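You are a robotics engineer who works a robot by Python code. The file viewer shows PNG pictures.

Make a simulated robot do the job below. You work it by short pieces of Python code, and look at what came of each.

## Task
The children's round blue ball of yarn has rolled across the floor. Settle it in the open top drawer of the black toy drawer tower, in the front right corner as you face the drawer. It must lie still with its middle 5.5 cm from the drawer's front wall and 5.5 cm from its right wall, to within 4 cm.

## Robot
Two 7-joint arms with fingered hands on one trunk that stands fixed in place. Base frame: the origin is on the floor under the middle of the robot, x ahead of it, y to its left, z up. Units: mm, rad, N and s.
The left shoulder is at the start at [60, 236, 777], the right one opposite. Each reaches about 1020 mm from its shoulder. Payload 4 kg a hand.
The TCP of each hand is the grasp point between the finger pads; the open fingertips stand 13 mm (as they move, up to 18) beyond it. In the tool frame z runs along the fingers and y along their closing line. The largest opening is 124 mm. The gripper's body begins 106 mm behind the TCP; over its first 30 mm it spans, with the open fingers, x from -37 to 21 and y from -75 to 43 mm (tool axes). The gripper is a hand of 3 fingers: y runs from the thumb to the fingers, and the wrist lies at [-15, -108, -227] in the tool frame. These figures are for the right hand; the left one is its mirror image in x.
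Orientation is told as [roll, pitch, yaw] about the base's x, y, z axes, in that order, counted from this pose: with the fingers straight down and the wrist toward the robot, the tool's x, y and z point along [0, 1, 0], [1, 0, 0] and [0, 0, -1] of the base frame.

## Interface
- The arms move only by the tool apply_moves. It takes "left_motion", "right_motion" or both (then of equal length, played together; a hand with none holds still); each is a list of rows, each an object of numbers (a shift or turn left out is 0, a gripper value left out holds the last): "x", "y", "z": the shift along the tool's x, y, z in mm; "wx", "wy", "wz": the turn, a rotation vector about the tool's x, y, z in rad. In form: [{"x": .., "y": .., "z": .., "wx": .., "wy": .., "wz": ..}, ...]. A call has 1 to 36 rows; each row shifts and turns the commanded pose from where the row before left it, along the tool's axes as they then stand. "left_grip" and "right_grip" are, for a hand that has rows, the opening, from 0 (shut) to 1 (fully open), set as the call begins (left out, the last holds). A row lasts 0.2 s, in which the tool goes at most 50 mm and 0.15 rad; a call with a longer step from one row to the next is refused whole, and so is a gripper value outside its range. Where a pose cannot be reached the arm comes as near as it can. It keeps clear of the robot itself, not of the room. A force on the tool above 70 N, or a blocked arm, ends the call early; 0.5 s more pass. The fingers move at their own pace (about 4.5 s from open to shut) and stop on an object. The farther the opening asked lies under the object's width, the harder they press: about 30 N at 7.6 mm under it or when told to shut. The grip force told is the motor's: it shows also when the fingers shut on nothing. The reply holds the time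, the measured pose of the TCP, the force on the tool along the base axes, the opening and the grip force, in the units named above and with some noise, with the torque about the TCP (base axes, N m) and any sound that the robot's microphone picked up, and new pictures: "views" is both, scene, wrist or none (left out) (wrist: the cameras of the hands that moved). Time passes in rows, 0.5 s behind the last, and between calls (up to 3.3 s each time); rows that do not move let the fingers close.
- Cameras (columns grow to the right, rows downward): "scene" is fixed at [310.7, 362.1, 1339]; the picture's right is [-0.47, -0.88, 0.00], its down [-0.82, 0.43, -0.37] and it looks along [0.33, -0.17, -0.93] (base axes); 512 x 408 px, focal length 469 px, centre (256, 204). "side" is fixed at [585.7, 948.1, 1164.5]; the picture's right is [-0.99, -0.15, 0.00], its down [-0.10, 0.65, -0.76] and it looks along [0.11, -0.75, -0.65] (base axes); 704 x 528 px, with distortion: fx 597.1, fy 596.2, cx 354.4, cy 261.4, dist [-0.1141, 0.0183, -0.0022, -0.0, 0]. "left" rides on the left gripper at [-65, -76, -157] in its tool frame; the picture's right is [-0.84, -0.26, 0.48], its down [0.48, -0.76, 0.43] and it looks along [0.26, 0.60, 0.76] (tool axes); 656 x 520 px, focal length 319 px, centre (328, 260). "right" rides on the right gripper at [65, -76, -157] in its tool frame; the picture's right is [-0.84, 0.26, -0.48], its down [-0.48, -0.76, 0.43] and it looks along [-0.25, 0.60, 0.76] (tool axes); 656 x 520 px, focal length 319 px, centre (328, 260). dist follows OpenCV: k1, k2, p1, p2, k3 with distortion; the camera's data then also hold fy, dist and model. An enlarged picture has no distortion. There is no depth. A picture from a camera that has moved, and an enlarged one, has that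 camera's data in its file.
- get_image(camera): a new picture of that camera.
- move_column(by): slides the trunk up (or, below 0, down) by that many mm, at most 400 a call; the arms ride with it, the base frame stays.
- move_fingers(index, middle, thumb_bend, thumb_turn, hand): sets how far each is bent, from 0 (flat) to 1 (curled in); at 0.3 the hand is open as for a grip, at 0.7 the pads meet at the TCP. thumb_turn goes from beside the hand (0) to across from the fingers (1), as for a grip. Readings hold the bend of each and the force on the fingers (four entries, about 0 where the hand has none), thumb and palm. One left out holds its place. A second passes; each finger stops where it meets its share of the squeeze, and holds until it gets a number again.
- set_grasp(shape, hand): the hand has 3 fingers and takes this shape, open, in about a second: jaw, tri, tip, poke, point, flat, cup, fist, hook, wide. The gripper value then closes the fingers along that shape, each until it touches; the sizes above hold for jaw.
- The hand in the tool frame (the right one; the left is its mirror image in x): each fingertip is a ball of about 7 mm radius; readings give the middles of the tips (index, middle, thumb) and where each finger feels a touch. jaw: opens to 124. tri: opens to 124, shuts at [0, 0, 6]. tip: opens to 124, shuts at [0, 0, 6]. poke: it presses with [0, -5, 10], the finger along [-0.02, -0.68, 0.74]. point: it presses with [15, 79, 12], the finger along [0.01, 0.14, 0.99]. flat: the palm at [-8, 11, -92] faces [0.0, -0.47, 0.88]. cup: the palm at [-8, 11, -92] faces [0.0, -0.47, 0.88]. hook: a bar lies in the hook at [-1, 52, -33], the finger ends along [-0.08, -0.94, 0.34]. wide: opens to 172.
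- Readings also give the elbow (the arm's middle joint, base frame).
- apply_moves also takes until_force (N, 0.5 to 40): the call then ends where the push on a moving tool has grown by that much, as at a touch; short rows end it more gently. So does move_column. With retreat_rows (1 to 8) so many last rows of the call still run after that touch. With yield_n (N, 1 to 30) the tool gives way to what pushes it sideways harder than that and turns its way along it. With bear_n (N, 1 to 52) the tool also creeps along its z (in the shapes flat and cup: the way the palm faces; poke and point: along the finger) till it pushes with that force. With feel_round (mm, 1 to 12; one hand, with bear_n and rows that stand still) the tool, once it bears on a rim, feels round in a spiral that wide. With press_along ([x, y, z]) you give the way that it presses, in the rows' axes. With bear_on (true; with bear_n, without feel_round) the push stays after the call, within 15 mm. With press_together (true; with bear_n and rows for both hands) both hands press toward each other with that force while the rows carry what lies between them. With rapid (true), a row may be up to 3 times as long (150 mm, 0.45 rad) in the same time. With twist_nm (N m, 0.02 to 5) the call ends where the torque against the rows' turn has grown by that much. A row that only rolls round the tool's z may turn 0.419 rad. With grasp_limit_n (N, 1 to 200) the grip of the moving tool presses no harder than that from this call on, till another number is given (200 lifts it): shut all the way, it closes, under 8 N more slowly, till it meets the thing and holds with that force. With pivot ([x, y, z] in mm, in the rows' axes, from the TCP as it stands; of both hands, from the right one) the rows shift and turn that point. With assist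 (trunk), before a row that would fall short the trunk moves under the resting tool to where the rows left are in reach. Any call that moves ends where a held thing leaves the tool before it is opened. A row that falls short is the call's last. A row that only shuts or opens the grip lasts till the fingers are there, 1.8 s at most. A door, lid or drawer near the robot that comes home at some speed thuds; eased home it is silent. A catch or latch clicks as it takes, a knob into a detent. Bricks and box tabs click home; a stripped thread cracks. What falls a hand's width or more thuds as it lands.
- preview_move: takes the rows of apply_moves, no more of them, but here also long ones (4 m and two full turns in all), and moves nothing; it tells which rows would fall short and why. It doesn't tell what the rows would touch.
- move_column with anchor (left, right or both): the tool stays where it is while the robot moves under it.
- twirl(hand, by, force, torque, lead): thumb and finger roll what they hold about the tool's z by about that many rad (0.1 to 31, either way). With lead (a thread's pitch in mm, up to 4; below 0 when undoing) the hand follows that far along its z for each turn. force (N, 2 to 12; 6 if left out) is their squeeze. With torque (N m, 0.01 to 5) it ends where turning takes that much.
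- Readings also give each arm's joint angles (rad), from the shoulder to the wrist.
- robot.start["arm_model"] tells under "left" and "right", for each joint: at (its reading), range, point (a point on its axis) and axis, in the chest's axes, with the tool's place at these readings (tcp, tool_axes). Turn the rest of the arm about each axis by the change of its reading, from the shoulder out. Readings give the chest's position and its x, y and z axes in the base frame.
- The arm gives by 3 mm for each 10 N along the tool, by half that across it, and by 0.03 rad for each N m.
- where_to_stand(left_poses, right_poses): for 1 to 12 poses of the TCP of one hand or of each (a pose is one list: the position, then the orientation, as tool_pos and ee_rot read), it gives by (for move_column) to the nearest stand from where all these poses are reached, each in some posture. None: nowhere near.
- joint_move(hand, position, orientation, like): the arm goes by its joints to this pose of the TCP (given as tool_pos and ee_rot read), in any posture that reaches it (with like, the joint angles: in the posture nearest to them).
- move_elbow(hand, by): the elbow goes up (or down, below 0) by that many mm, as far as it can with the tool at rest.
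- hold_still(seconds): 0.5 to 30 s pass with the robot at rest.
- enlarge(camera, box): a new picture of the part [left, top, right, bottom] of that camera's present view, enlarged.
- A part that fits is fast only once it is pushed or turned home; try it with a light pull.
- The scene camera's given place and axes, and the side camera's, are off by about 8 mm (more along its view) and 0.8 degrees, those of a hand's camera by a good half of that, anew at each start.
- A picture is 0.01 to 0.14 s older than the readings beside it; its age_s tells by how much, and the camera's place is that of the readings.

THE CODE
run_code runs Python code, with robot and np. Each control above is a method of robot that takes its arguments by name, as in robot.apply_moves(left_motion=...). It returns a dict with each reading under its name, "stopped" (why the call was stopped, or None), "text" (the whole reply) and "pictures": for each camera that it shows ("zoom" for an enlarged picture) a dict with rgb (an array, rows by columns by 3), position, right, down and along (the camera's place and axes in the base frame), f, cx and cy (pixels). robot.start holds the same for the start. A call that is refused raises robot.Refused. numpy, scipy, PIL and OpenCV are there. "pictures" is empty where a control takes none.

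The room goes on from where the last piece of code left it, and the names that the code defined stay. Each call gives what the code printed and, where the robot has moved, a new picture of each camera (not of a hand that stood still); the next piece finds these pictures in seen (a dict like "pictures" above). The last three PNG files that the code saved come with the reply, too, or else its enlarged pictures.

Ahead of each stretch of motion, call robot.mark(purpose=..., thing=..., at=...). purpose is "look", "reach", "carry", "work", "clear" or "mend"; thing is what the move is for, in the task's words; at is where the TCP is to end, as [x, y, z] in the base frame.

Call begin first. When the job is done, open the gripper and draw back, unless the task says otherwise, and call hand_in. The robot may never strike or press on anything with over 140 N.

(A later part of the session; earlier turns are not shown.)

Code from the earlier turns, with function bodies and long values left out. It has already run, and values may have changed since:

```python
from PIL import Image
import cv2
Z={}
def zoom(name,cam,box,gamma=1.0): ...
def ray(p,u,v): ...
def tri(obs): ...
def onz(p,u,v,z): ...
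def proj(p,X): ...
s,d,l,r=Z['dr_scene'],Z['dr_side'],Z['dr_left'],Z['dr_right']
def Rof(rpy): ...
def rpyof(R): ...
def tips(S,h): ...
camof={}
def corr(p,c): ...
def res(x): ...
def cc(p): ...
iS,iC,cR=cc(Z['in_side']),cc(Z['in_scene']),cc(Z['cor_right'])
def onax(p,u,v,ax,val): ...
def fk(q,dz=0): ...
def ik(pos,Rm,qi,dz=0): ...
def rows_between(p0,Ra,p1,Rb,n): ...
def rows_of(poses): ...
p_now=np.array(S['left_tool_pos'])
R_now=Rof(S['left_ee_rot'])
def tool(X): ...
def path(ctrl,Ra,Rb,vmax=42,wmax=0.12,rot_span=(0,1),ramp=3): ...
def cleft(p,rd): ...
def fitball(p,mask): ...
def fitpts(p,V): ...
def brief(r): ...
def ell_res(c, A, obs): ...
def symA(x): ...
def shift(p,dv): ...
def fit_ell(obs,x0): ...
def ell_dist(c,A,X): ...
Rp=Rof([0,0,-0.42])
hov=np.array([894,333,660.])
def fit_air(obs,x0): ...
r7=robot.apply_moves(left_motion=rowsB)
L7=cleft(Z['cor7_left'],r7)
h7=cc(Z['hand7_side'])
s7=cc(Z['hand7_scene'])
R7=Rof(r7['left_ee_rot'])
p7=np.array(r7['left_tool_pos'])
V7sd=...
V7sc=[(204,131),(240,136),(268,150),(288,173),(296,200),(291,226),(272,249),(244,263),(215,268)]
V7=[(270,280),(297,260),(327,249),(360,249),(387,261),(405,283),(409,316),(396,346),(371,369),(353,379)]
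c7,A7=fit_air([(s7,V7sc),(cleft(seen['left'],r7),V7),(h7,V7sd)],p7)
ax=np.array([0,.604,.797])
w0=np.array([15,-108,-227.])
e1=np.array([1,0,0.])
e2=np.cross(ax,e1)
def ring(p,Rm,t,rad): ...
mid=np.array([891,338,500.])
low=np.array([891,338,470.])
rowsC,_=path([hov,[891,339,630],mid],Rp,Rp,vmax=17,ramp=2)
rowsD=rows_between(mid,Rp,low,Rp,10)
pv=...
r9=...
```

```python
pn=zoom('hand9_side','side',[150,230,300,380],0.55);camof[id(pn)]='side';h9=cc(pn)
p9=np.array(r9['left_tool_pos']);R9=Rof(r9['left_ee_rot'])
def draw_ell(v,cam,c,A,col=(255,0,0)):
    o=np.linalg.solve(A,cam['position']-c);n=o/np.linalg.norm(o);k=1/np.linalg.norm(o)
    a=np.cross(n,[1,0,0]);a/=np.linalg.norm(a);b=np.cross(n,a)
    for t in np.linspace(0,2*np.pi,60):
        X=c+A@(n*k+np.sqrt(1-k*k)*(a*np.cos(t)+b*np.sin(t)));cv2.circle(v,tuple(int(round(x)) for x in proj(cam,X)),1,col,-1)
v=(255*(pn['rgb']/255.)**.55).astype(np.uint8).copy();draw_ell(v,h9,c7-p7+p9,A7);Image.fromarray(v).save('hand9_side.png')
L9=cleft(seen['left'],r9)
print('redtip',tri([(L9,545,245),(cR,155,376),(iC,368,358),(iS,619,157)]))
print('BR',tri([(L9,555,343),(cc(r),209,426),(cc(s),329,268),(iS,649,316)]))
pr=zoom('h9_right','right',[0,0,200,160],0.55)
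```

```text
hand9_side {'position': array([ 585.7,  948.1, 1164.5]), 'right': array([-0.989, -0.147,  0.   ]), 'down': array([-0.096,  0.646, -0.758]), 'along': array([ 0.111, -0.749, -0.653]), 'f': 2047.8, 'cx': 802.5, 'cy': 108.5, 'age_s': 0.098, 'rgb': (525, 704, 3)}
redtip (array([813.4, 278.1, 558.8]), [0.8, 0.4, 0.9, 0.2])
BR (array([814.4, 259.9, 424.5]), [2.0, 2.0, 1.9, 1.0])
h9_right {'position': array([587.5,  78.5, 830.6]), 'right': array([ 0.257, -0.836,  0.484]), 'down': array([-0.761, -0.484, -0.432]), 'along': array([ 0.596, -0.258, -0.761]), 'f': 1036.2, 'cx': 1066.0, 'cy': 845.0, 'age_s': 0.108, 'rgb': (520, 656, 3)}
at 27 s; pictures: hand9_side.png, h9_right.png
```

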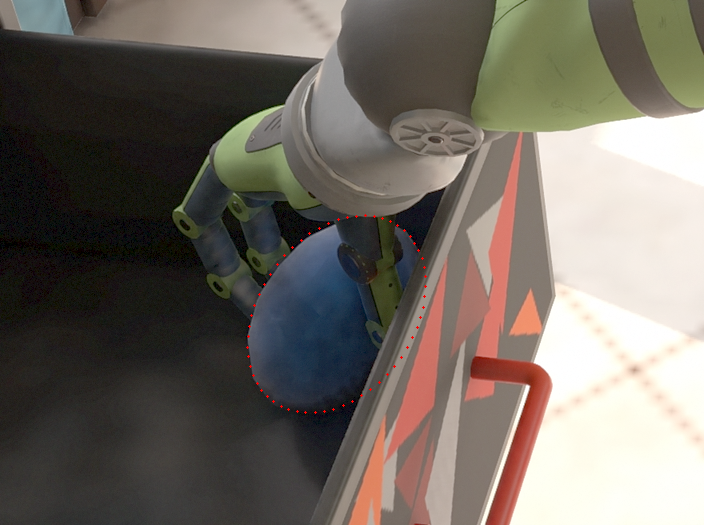

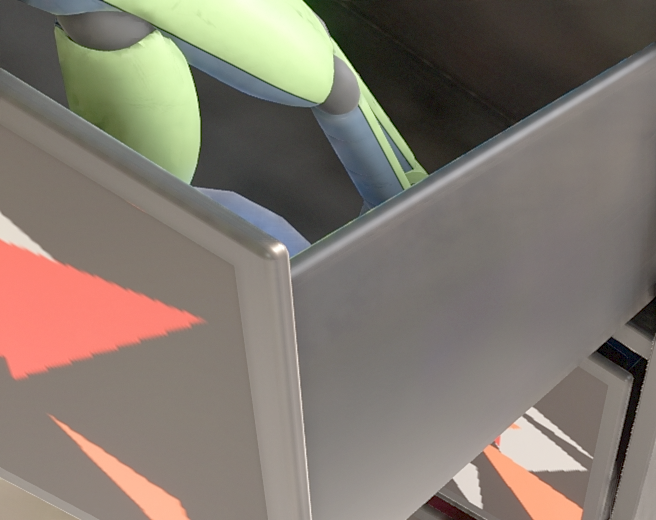

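```python
robot.mark(purpose='clear',thing='blue ball of yarn',at=[897,336,475])
rel=np.array([7.0,-2.0,1.0])
rowsE=rows_between(p9,Rp,p9+rel,Rp,5)
r10=robot.apply_moves(left_motion=rowsE,left_grip=0.86);brief(r10)
pn=zoom('hand10_side','side',[150,230,300,380],0.55);camof[id(pn)]='side'
```

```text
{'stopped': None, 'clock': 28.6, 'left_tool_pos': [897.2, 335.6, 473.9], 'left_ee_rot': [-0.004, -0.004, -0.418], 'left_wrist_force': [-0.1, 1.2, -0.1], 'left_torque': [-0.02, 0.02, 0.05], 'left_gripper_width': 106.9, 'left_grasp_force': 0.0, 'left_shape': 'jaw', 'left_bend': [0.35, 0.36, 0.36, 0.98], 'left_finger forces': [0.0, 0.0, 0.0, 0.1, 0.1, 0.0], 'left_fingertips': [[-8.1, 60.5, 4.5], [9.7, 60.0, 5.5], [0.1, -62.1, 3.0]], 'left_joint angles': [0.335, 1.354, 0.419, 0.536, -0.389, 0.71, -0.661], 'left_elbow': [438.1, 364.6, 783.6], "left joints allow a turn about the tool's z of": [0.0, -1.396], 'chest position': [2.2, -0.0, 777.6]}
hand10_side {'position': array([ 585.7,  948.1, 1164.5]), 'right': array([-0.989, -0.147,  0.   ]), 'down': array([-0.096,  0.646, -0.758]), 'along': array([ 0.111, -0.749, -0.653]), 'f': 2047.8, 'cx': 802.5, 'cy': 108.5, 'age_s': 0.094, 'rgb': (525, 704, 3)}
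at 29 s; pictures: scene, left, side, hand10_side.png
```

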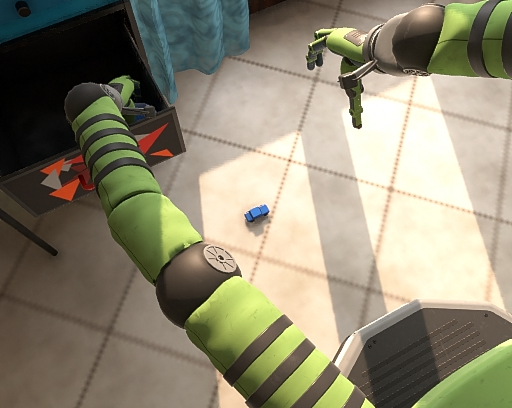

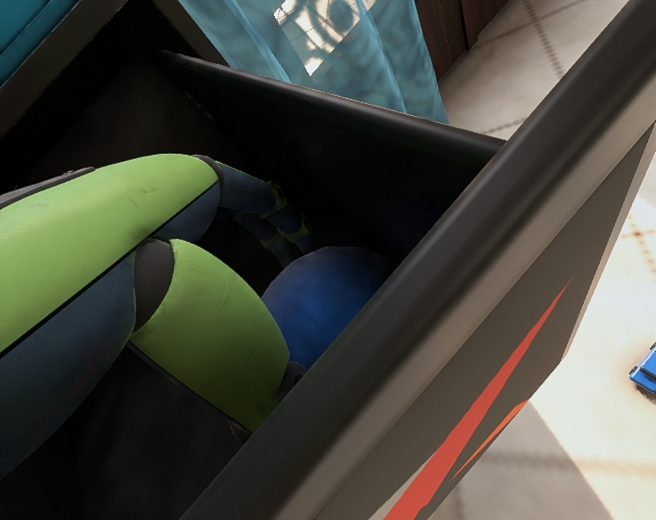

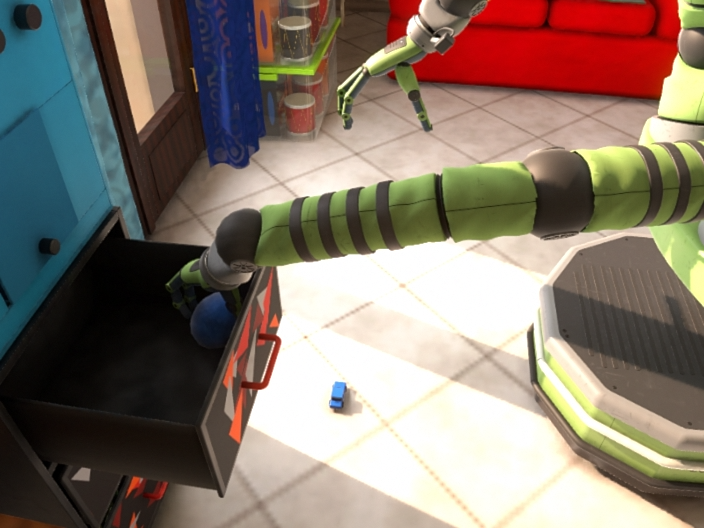

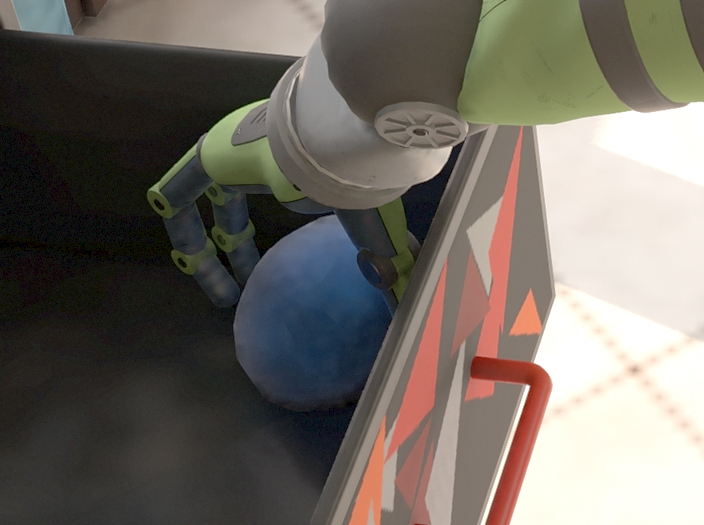

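```python
p10=np.array(r10['left_tool_pos'])
Ru=Rof([0,-0.06,-0.42]);top=np.array([900,342,645.]);back=np.array([660,420,680.]);Rb=Rof([0,0,-0.2])
rowsF,_=path([p10,[902,335,540],top],Rp,Ru,vmax=22,ramp=4,rot_span=(0.2,1))
rowsG,_=path([top,[860,355,685],back],Ru,Rb,vmax=42,ramp=2)
pv=robot.preview_move(left_motion=rowsF+rowsG);print(len(rowsF),len(rowsG),pv['text'])
if 'every row is in reach' in pv['text']:
    robot.mark(purpose='clear',thing='blue ball of yarn',at=back.tolist())
    r11=robot.apply_moves(left_motion=rowsF,views='wrist');brief(r11)
    if r11['stopped'] is None and r11['left_tool_pos'][2]>635:
        r12=robot.apply_moves(left_motion=rowsG,left_grip=1.0);brief(r12)
    Image.fromarray((255*(r11['pictures']['left']['rgb']/255.)**.6).astype(np.uint8)).save('out_left.png')
```

```text
12 8 every row is in reach
left fingertips at the last pose, as now bent (base frame): [[716.0, 400.0, 675.0], [720.0, 418.0, 675.0], [598.0, 432.0, 676.0]]
{'stopped': None, 'clock': 31.4, 'left_tool_pos': [900.4, 342.3, 644.7], 'left_ee_rot': [0.003, -0.058, -0.421], 'left_wrist_force': [-0.2, 0.5, 0.2], 'left_torque': [-0.01, 0.03, 0.03], 'left_gripper_width': 106.4, 'left_grasp_force': 0.1, 'left_shape': 'jaw', 'left_bend': [0.36, 0.36, 0.36, 0.98], 'left_finger forces': [0.0, 0.0, 0.0, 0.1, 0.0, 0.0], 'left_fingertips': [[-8.1, 60.5, 4.5], [9.7, 60.0, 5.5], [0.0, -60.9, 3.8]], 'left_joint angles': [0.293, 1.108, 0.422, 0.614, -0.354, 0.826, -0.602], 'left_elbow': [421.6, 372.4, 885.5], "left joints allow a turn about the tool's z of": [0.175, -1.571], 'chest position': [2.1, -0.0, 777.6]}
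{'stopped': None, 'clock': 33.5, 'left_tool_pos': [660.5, 419.1, 680.5], 'left_ee_rot': [-0.003, -0.003, -0.202], 'left_wrist_force': [0.1, 0.1, 0.0], 'left_torque': [-0.01, 0.01, -0.03], 'left_gripper_width': 118.1, 'left_grasp_force': 0.1, 'left_shape': 'jaw', 'left_bend': [0.3, 0.3, 0.22, 0.98], 'left_finger forces': [0.0, 0.0, 0.0, 0.0, 0.0, 0.0], 'left_fingertips': [[-8.0, 67.8, 4.8], [9.0, 68.8, 5.1], [0.5, -68.9, 1.8]], 'left_joint angles': [0.585, 0.391, 0.344, 1.738, -0.274, 0.379, -0.405], 'left_elbow': [223.2, 443.5, 1076.3], "left joints allow a turn about the tool's z of": [2.269, -3.491], 'chest position': [2.2, 0.4, 777.6]}
at 34 s; pictures: scene, left, side, out_left.png
```

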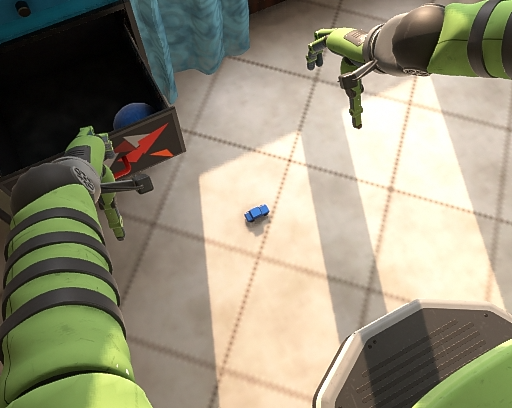

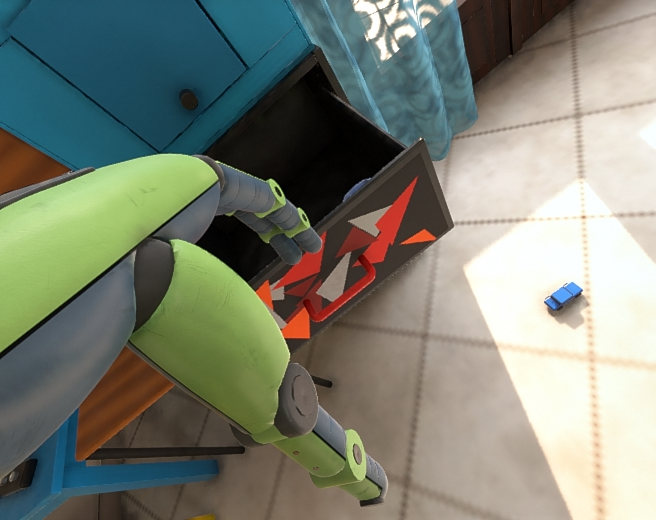

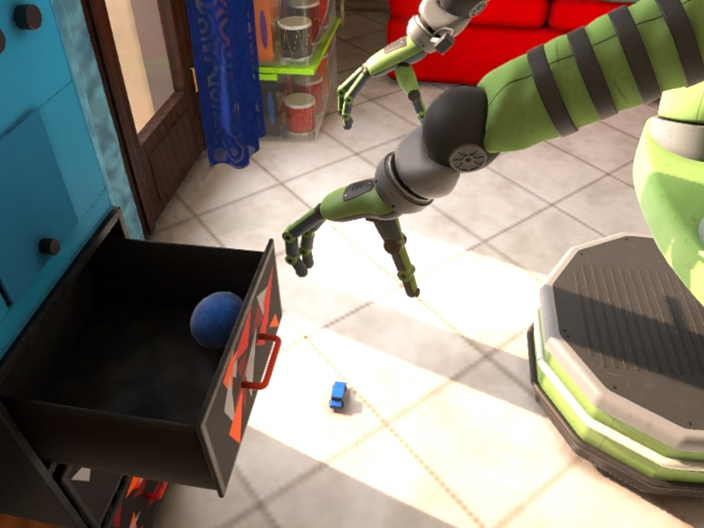

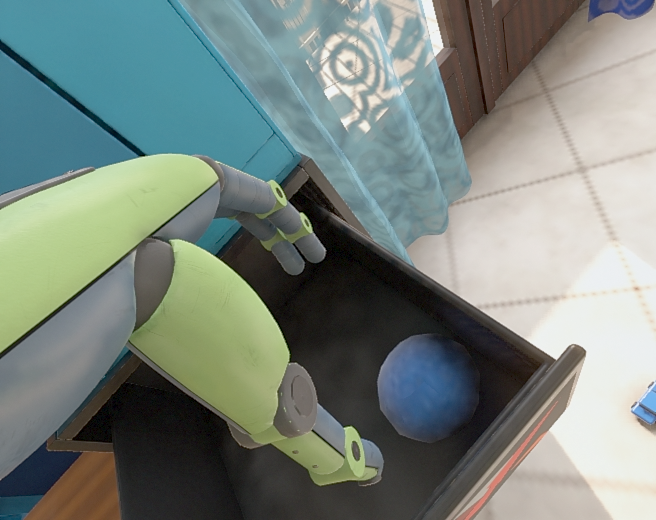

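```python
L11=cleft(r11['pictures']['left'],r11)
V11=[(377,381),(387,356),(410,335),(440,334),(464,347),(479,371),(479,400),(469,421),(432,443),(402,435),(382,410)]
pa=zoom('end_side','side',[150,230,300,380],0.55);camof[id(pa)]='side'
pb=zoom('end_scene','scene',[90,70,190,160],0.55);camof[id(pb)]='scene'
Vs=[(335,214),(300,225),(268,250),(244,285),(234,325),(238,362),(268,401),(300,411),(335,408)]
cf,Af=fit_air([(L11,V11),(cc(Z['hand10_side']),Vs)],[897,331,472])
corner=onax(L11,543,364,2,574)
print('corner',corner,'from front, right wall:',(cf-corner)[:2])
robot.hold_still(seconds=2.0)
pc=zoom('end2_side','side',[150,230,300,380],0.55);camof[id(pc)]='side'
for p in(pa,pc):
    im=cv2.GaussianBlur(p['rgb'],(5,5),0).astype(int);m=(im[...,2]-im[...,0]>12);m[:150]=0;m[:,480:]=0
    print(np.argwhere(m).mean(0),m.sum())
for nm,p in(('end_scene',pb),('end2_side',pc)):
    v=(255*(p['rgb']/255.)**.55).astype(np.uint8).copy();draw_ell(v,cc(p),cf,Af);Image.fromarray(v).save(nm+'.png')
```

```text
end_side {'position': array([ 585.7,  948.1, 1164.5]), 'right': array([-0.989, -0.147,  0.   ]), 'down': array([-0.096,  0.646, -0.758]), 'along': array([ 0.111, -0.749, -0.653]), 'f': 2047.8, 'cx': 802.5, 'cy': 108.5, 'age_s': 0.089, 'rgb': (525, 704, 3)}
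end_scene {'position': array([ 310.7,  362.1, 1339. ]), 'right': array([-0.467, -0.884,  0.   ]), 'down': array([-0.821,  0.433, -0.371]), 'along': array([ 0.329, -0.173, -0.928]), 'f': 2124.3, 'cx': 781.9, 'cy': 607.5, 'age_s': 0.093, 'rgb': (408, 512, 3)}
c [895.226 334.03  482.944] axes [35.567 45.888 49.397] 
 [[ 0.348  0.208  0.914]
 [ 0.872 -0.429 -0.234]
 [-0.343 -0.879  0.331]] shifts [ 0.604  1.112 -1.512 -0.604 -1.111  1.512] rms 0.7760549898377821
corner [825.7 274.3 574. ] from front, right wall: [69.526 59.73 ]
end2_side {'position': array([ 585.7,  948.1, 1164.5]), 'right': array([-0.989, -0.147,  0.   ]), 'down': array([-0.096,  0.646, -0.758]), 'along': array([ 0.111, -0.749, -0.653]), 'f': 2047.8, 'cx': 802.5, 'cy': 108.5, 'age_s': 0.118, 'rgb': (525, 704, 3)}
[301.757 322.992] 23066
[301.862 322.935] 23110
at 40 s; pictures: scene, side, end_side.png, end_scene.png, end2_side.png
```

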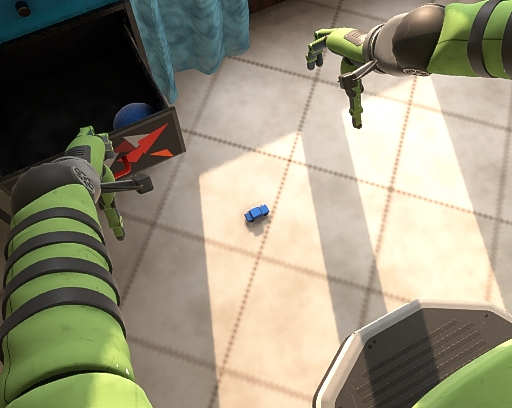

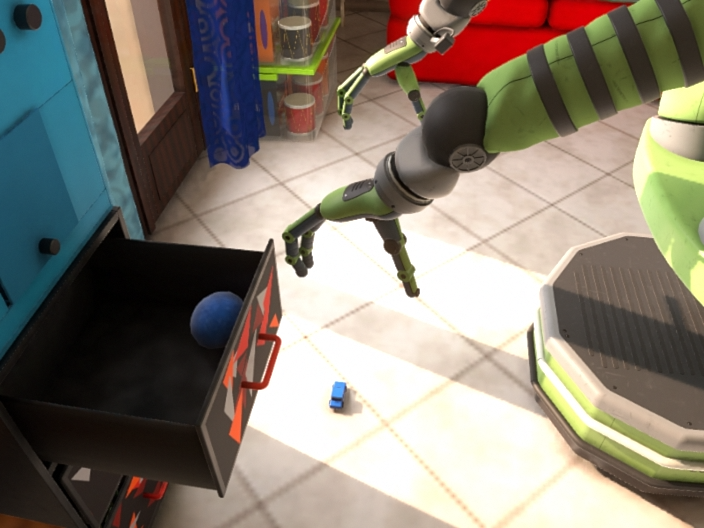

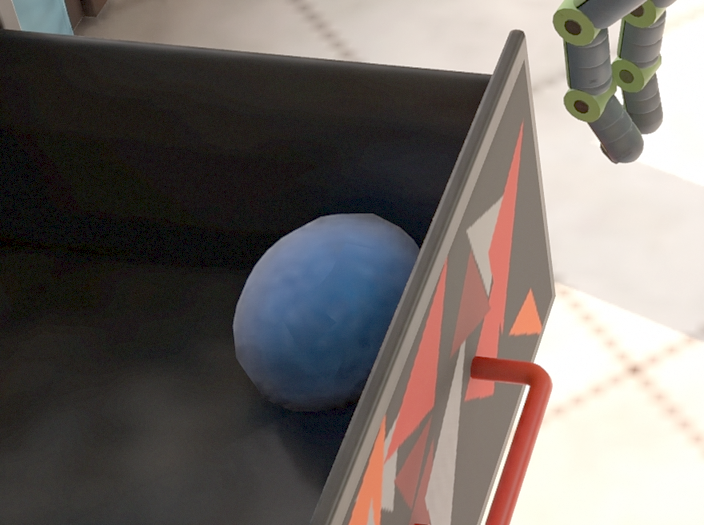

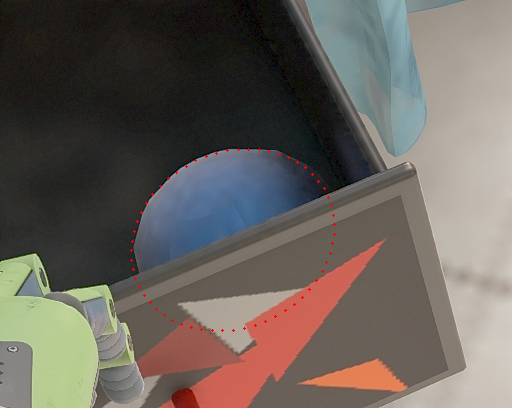

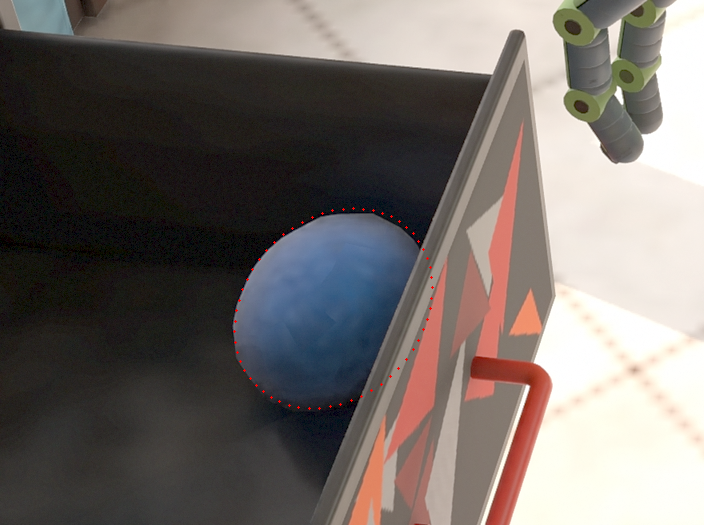

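Request:
hand_in()

```text
Handed in.
```

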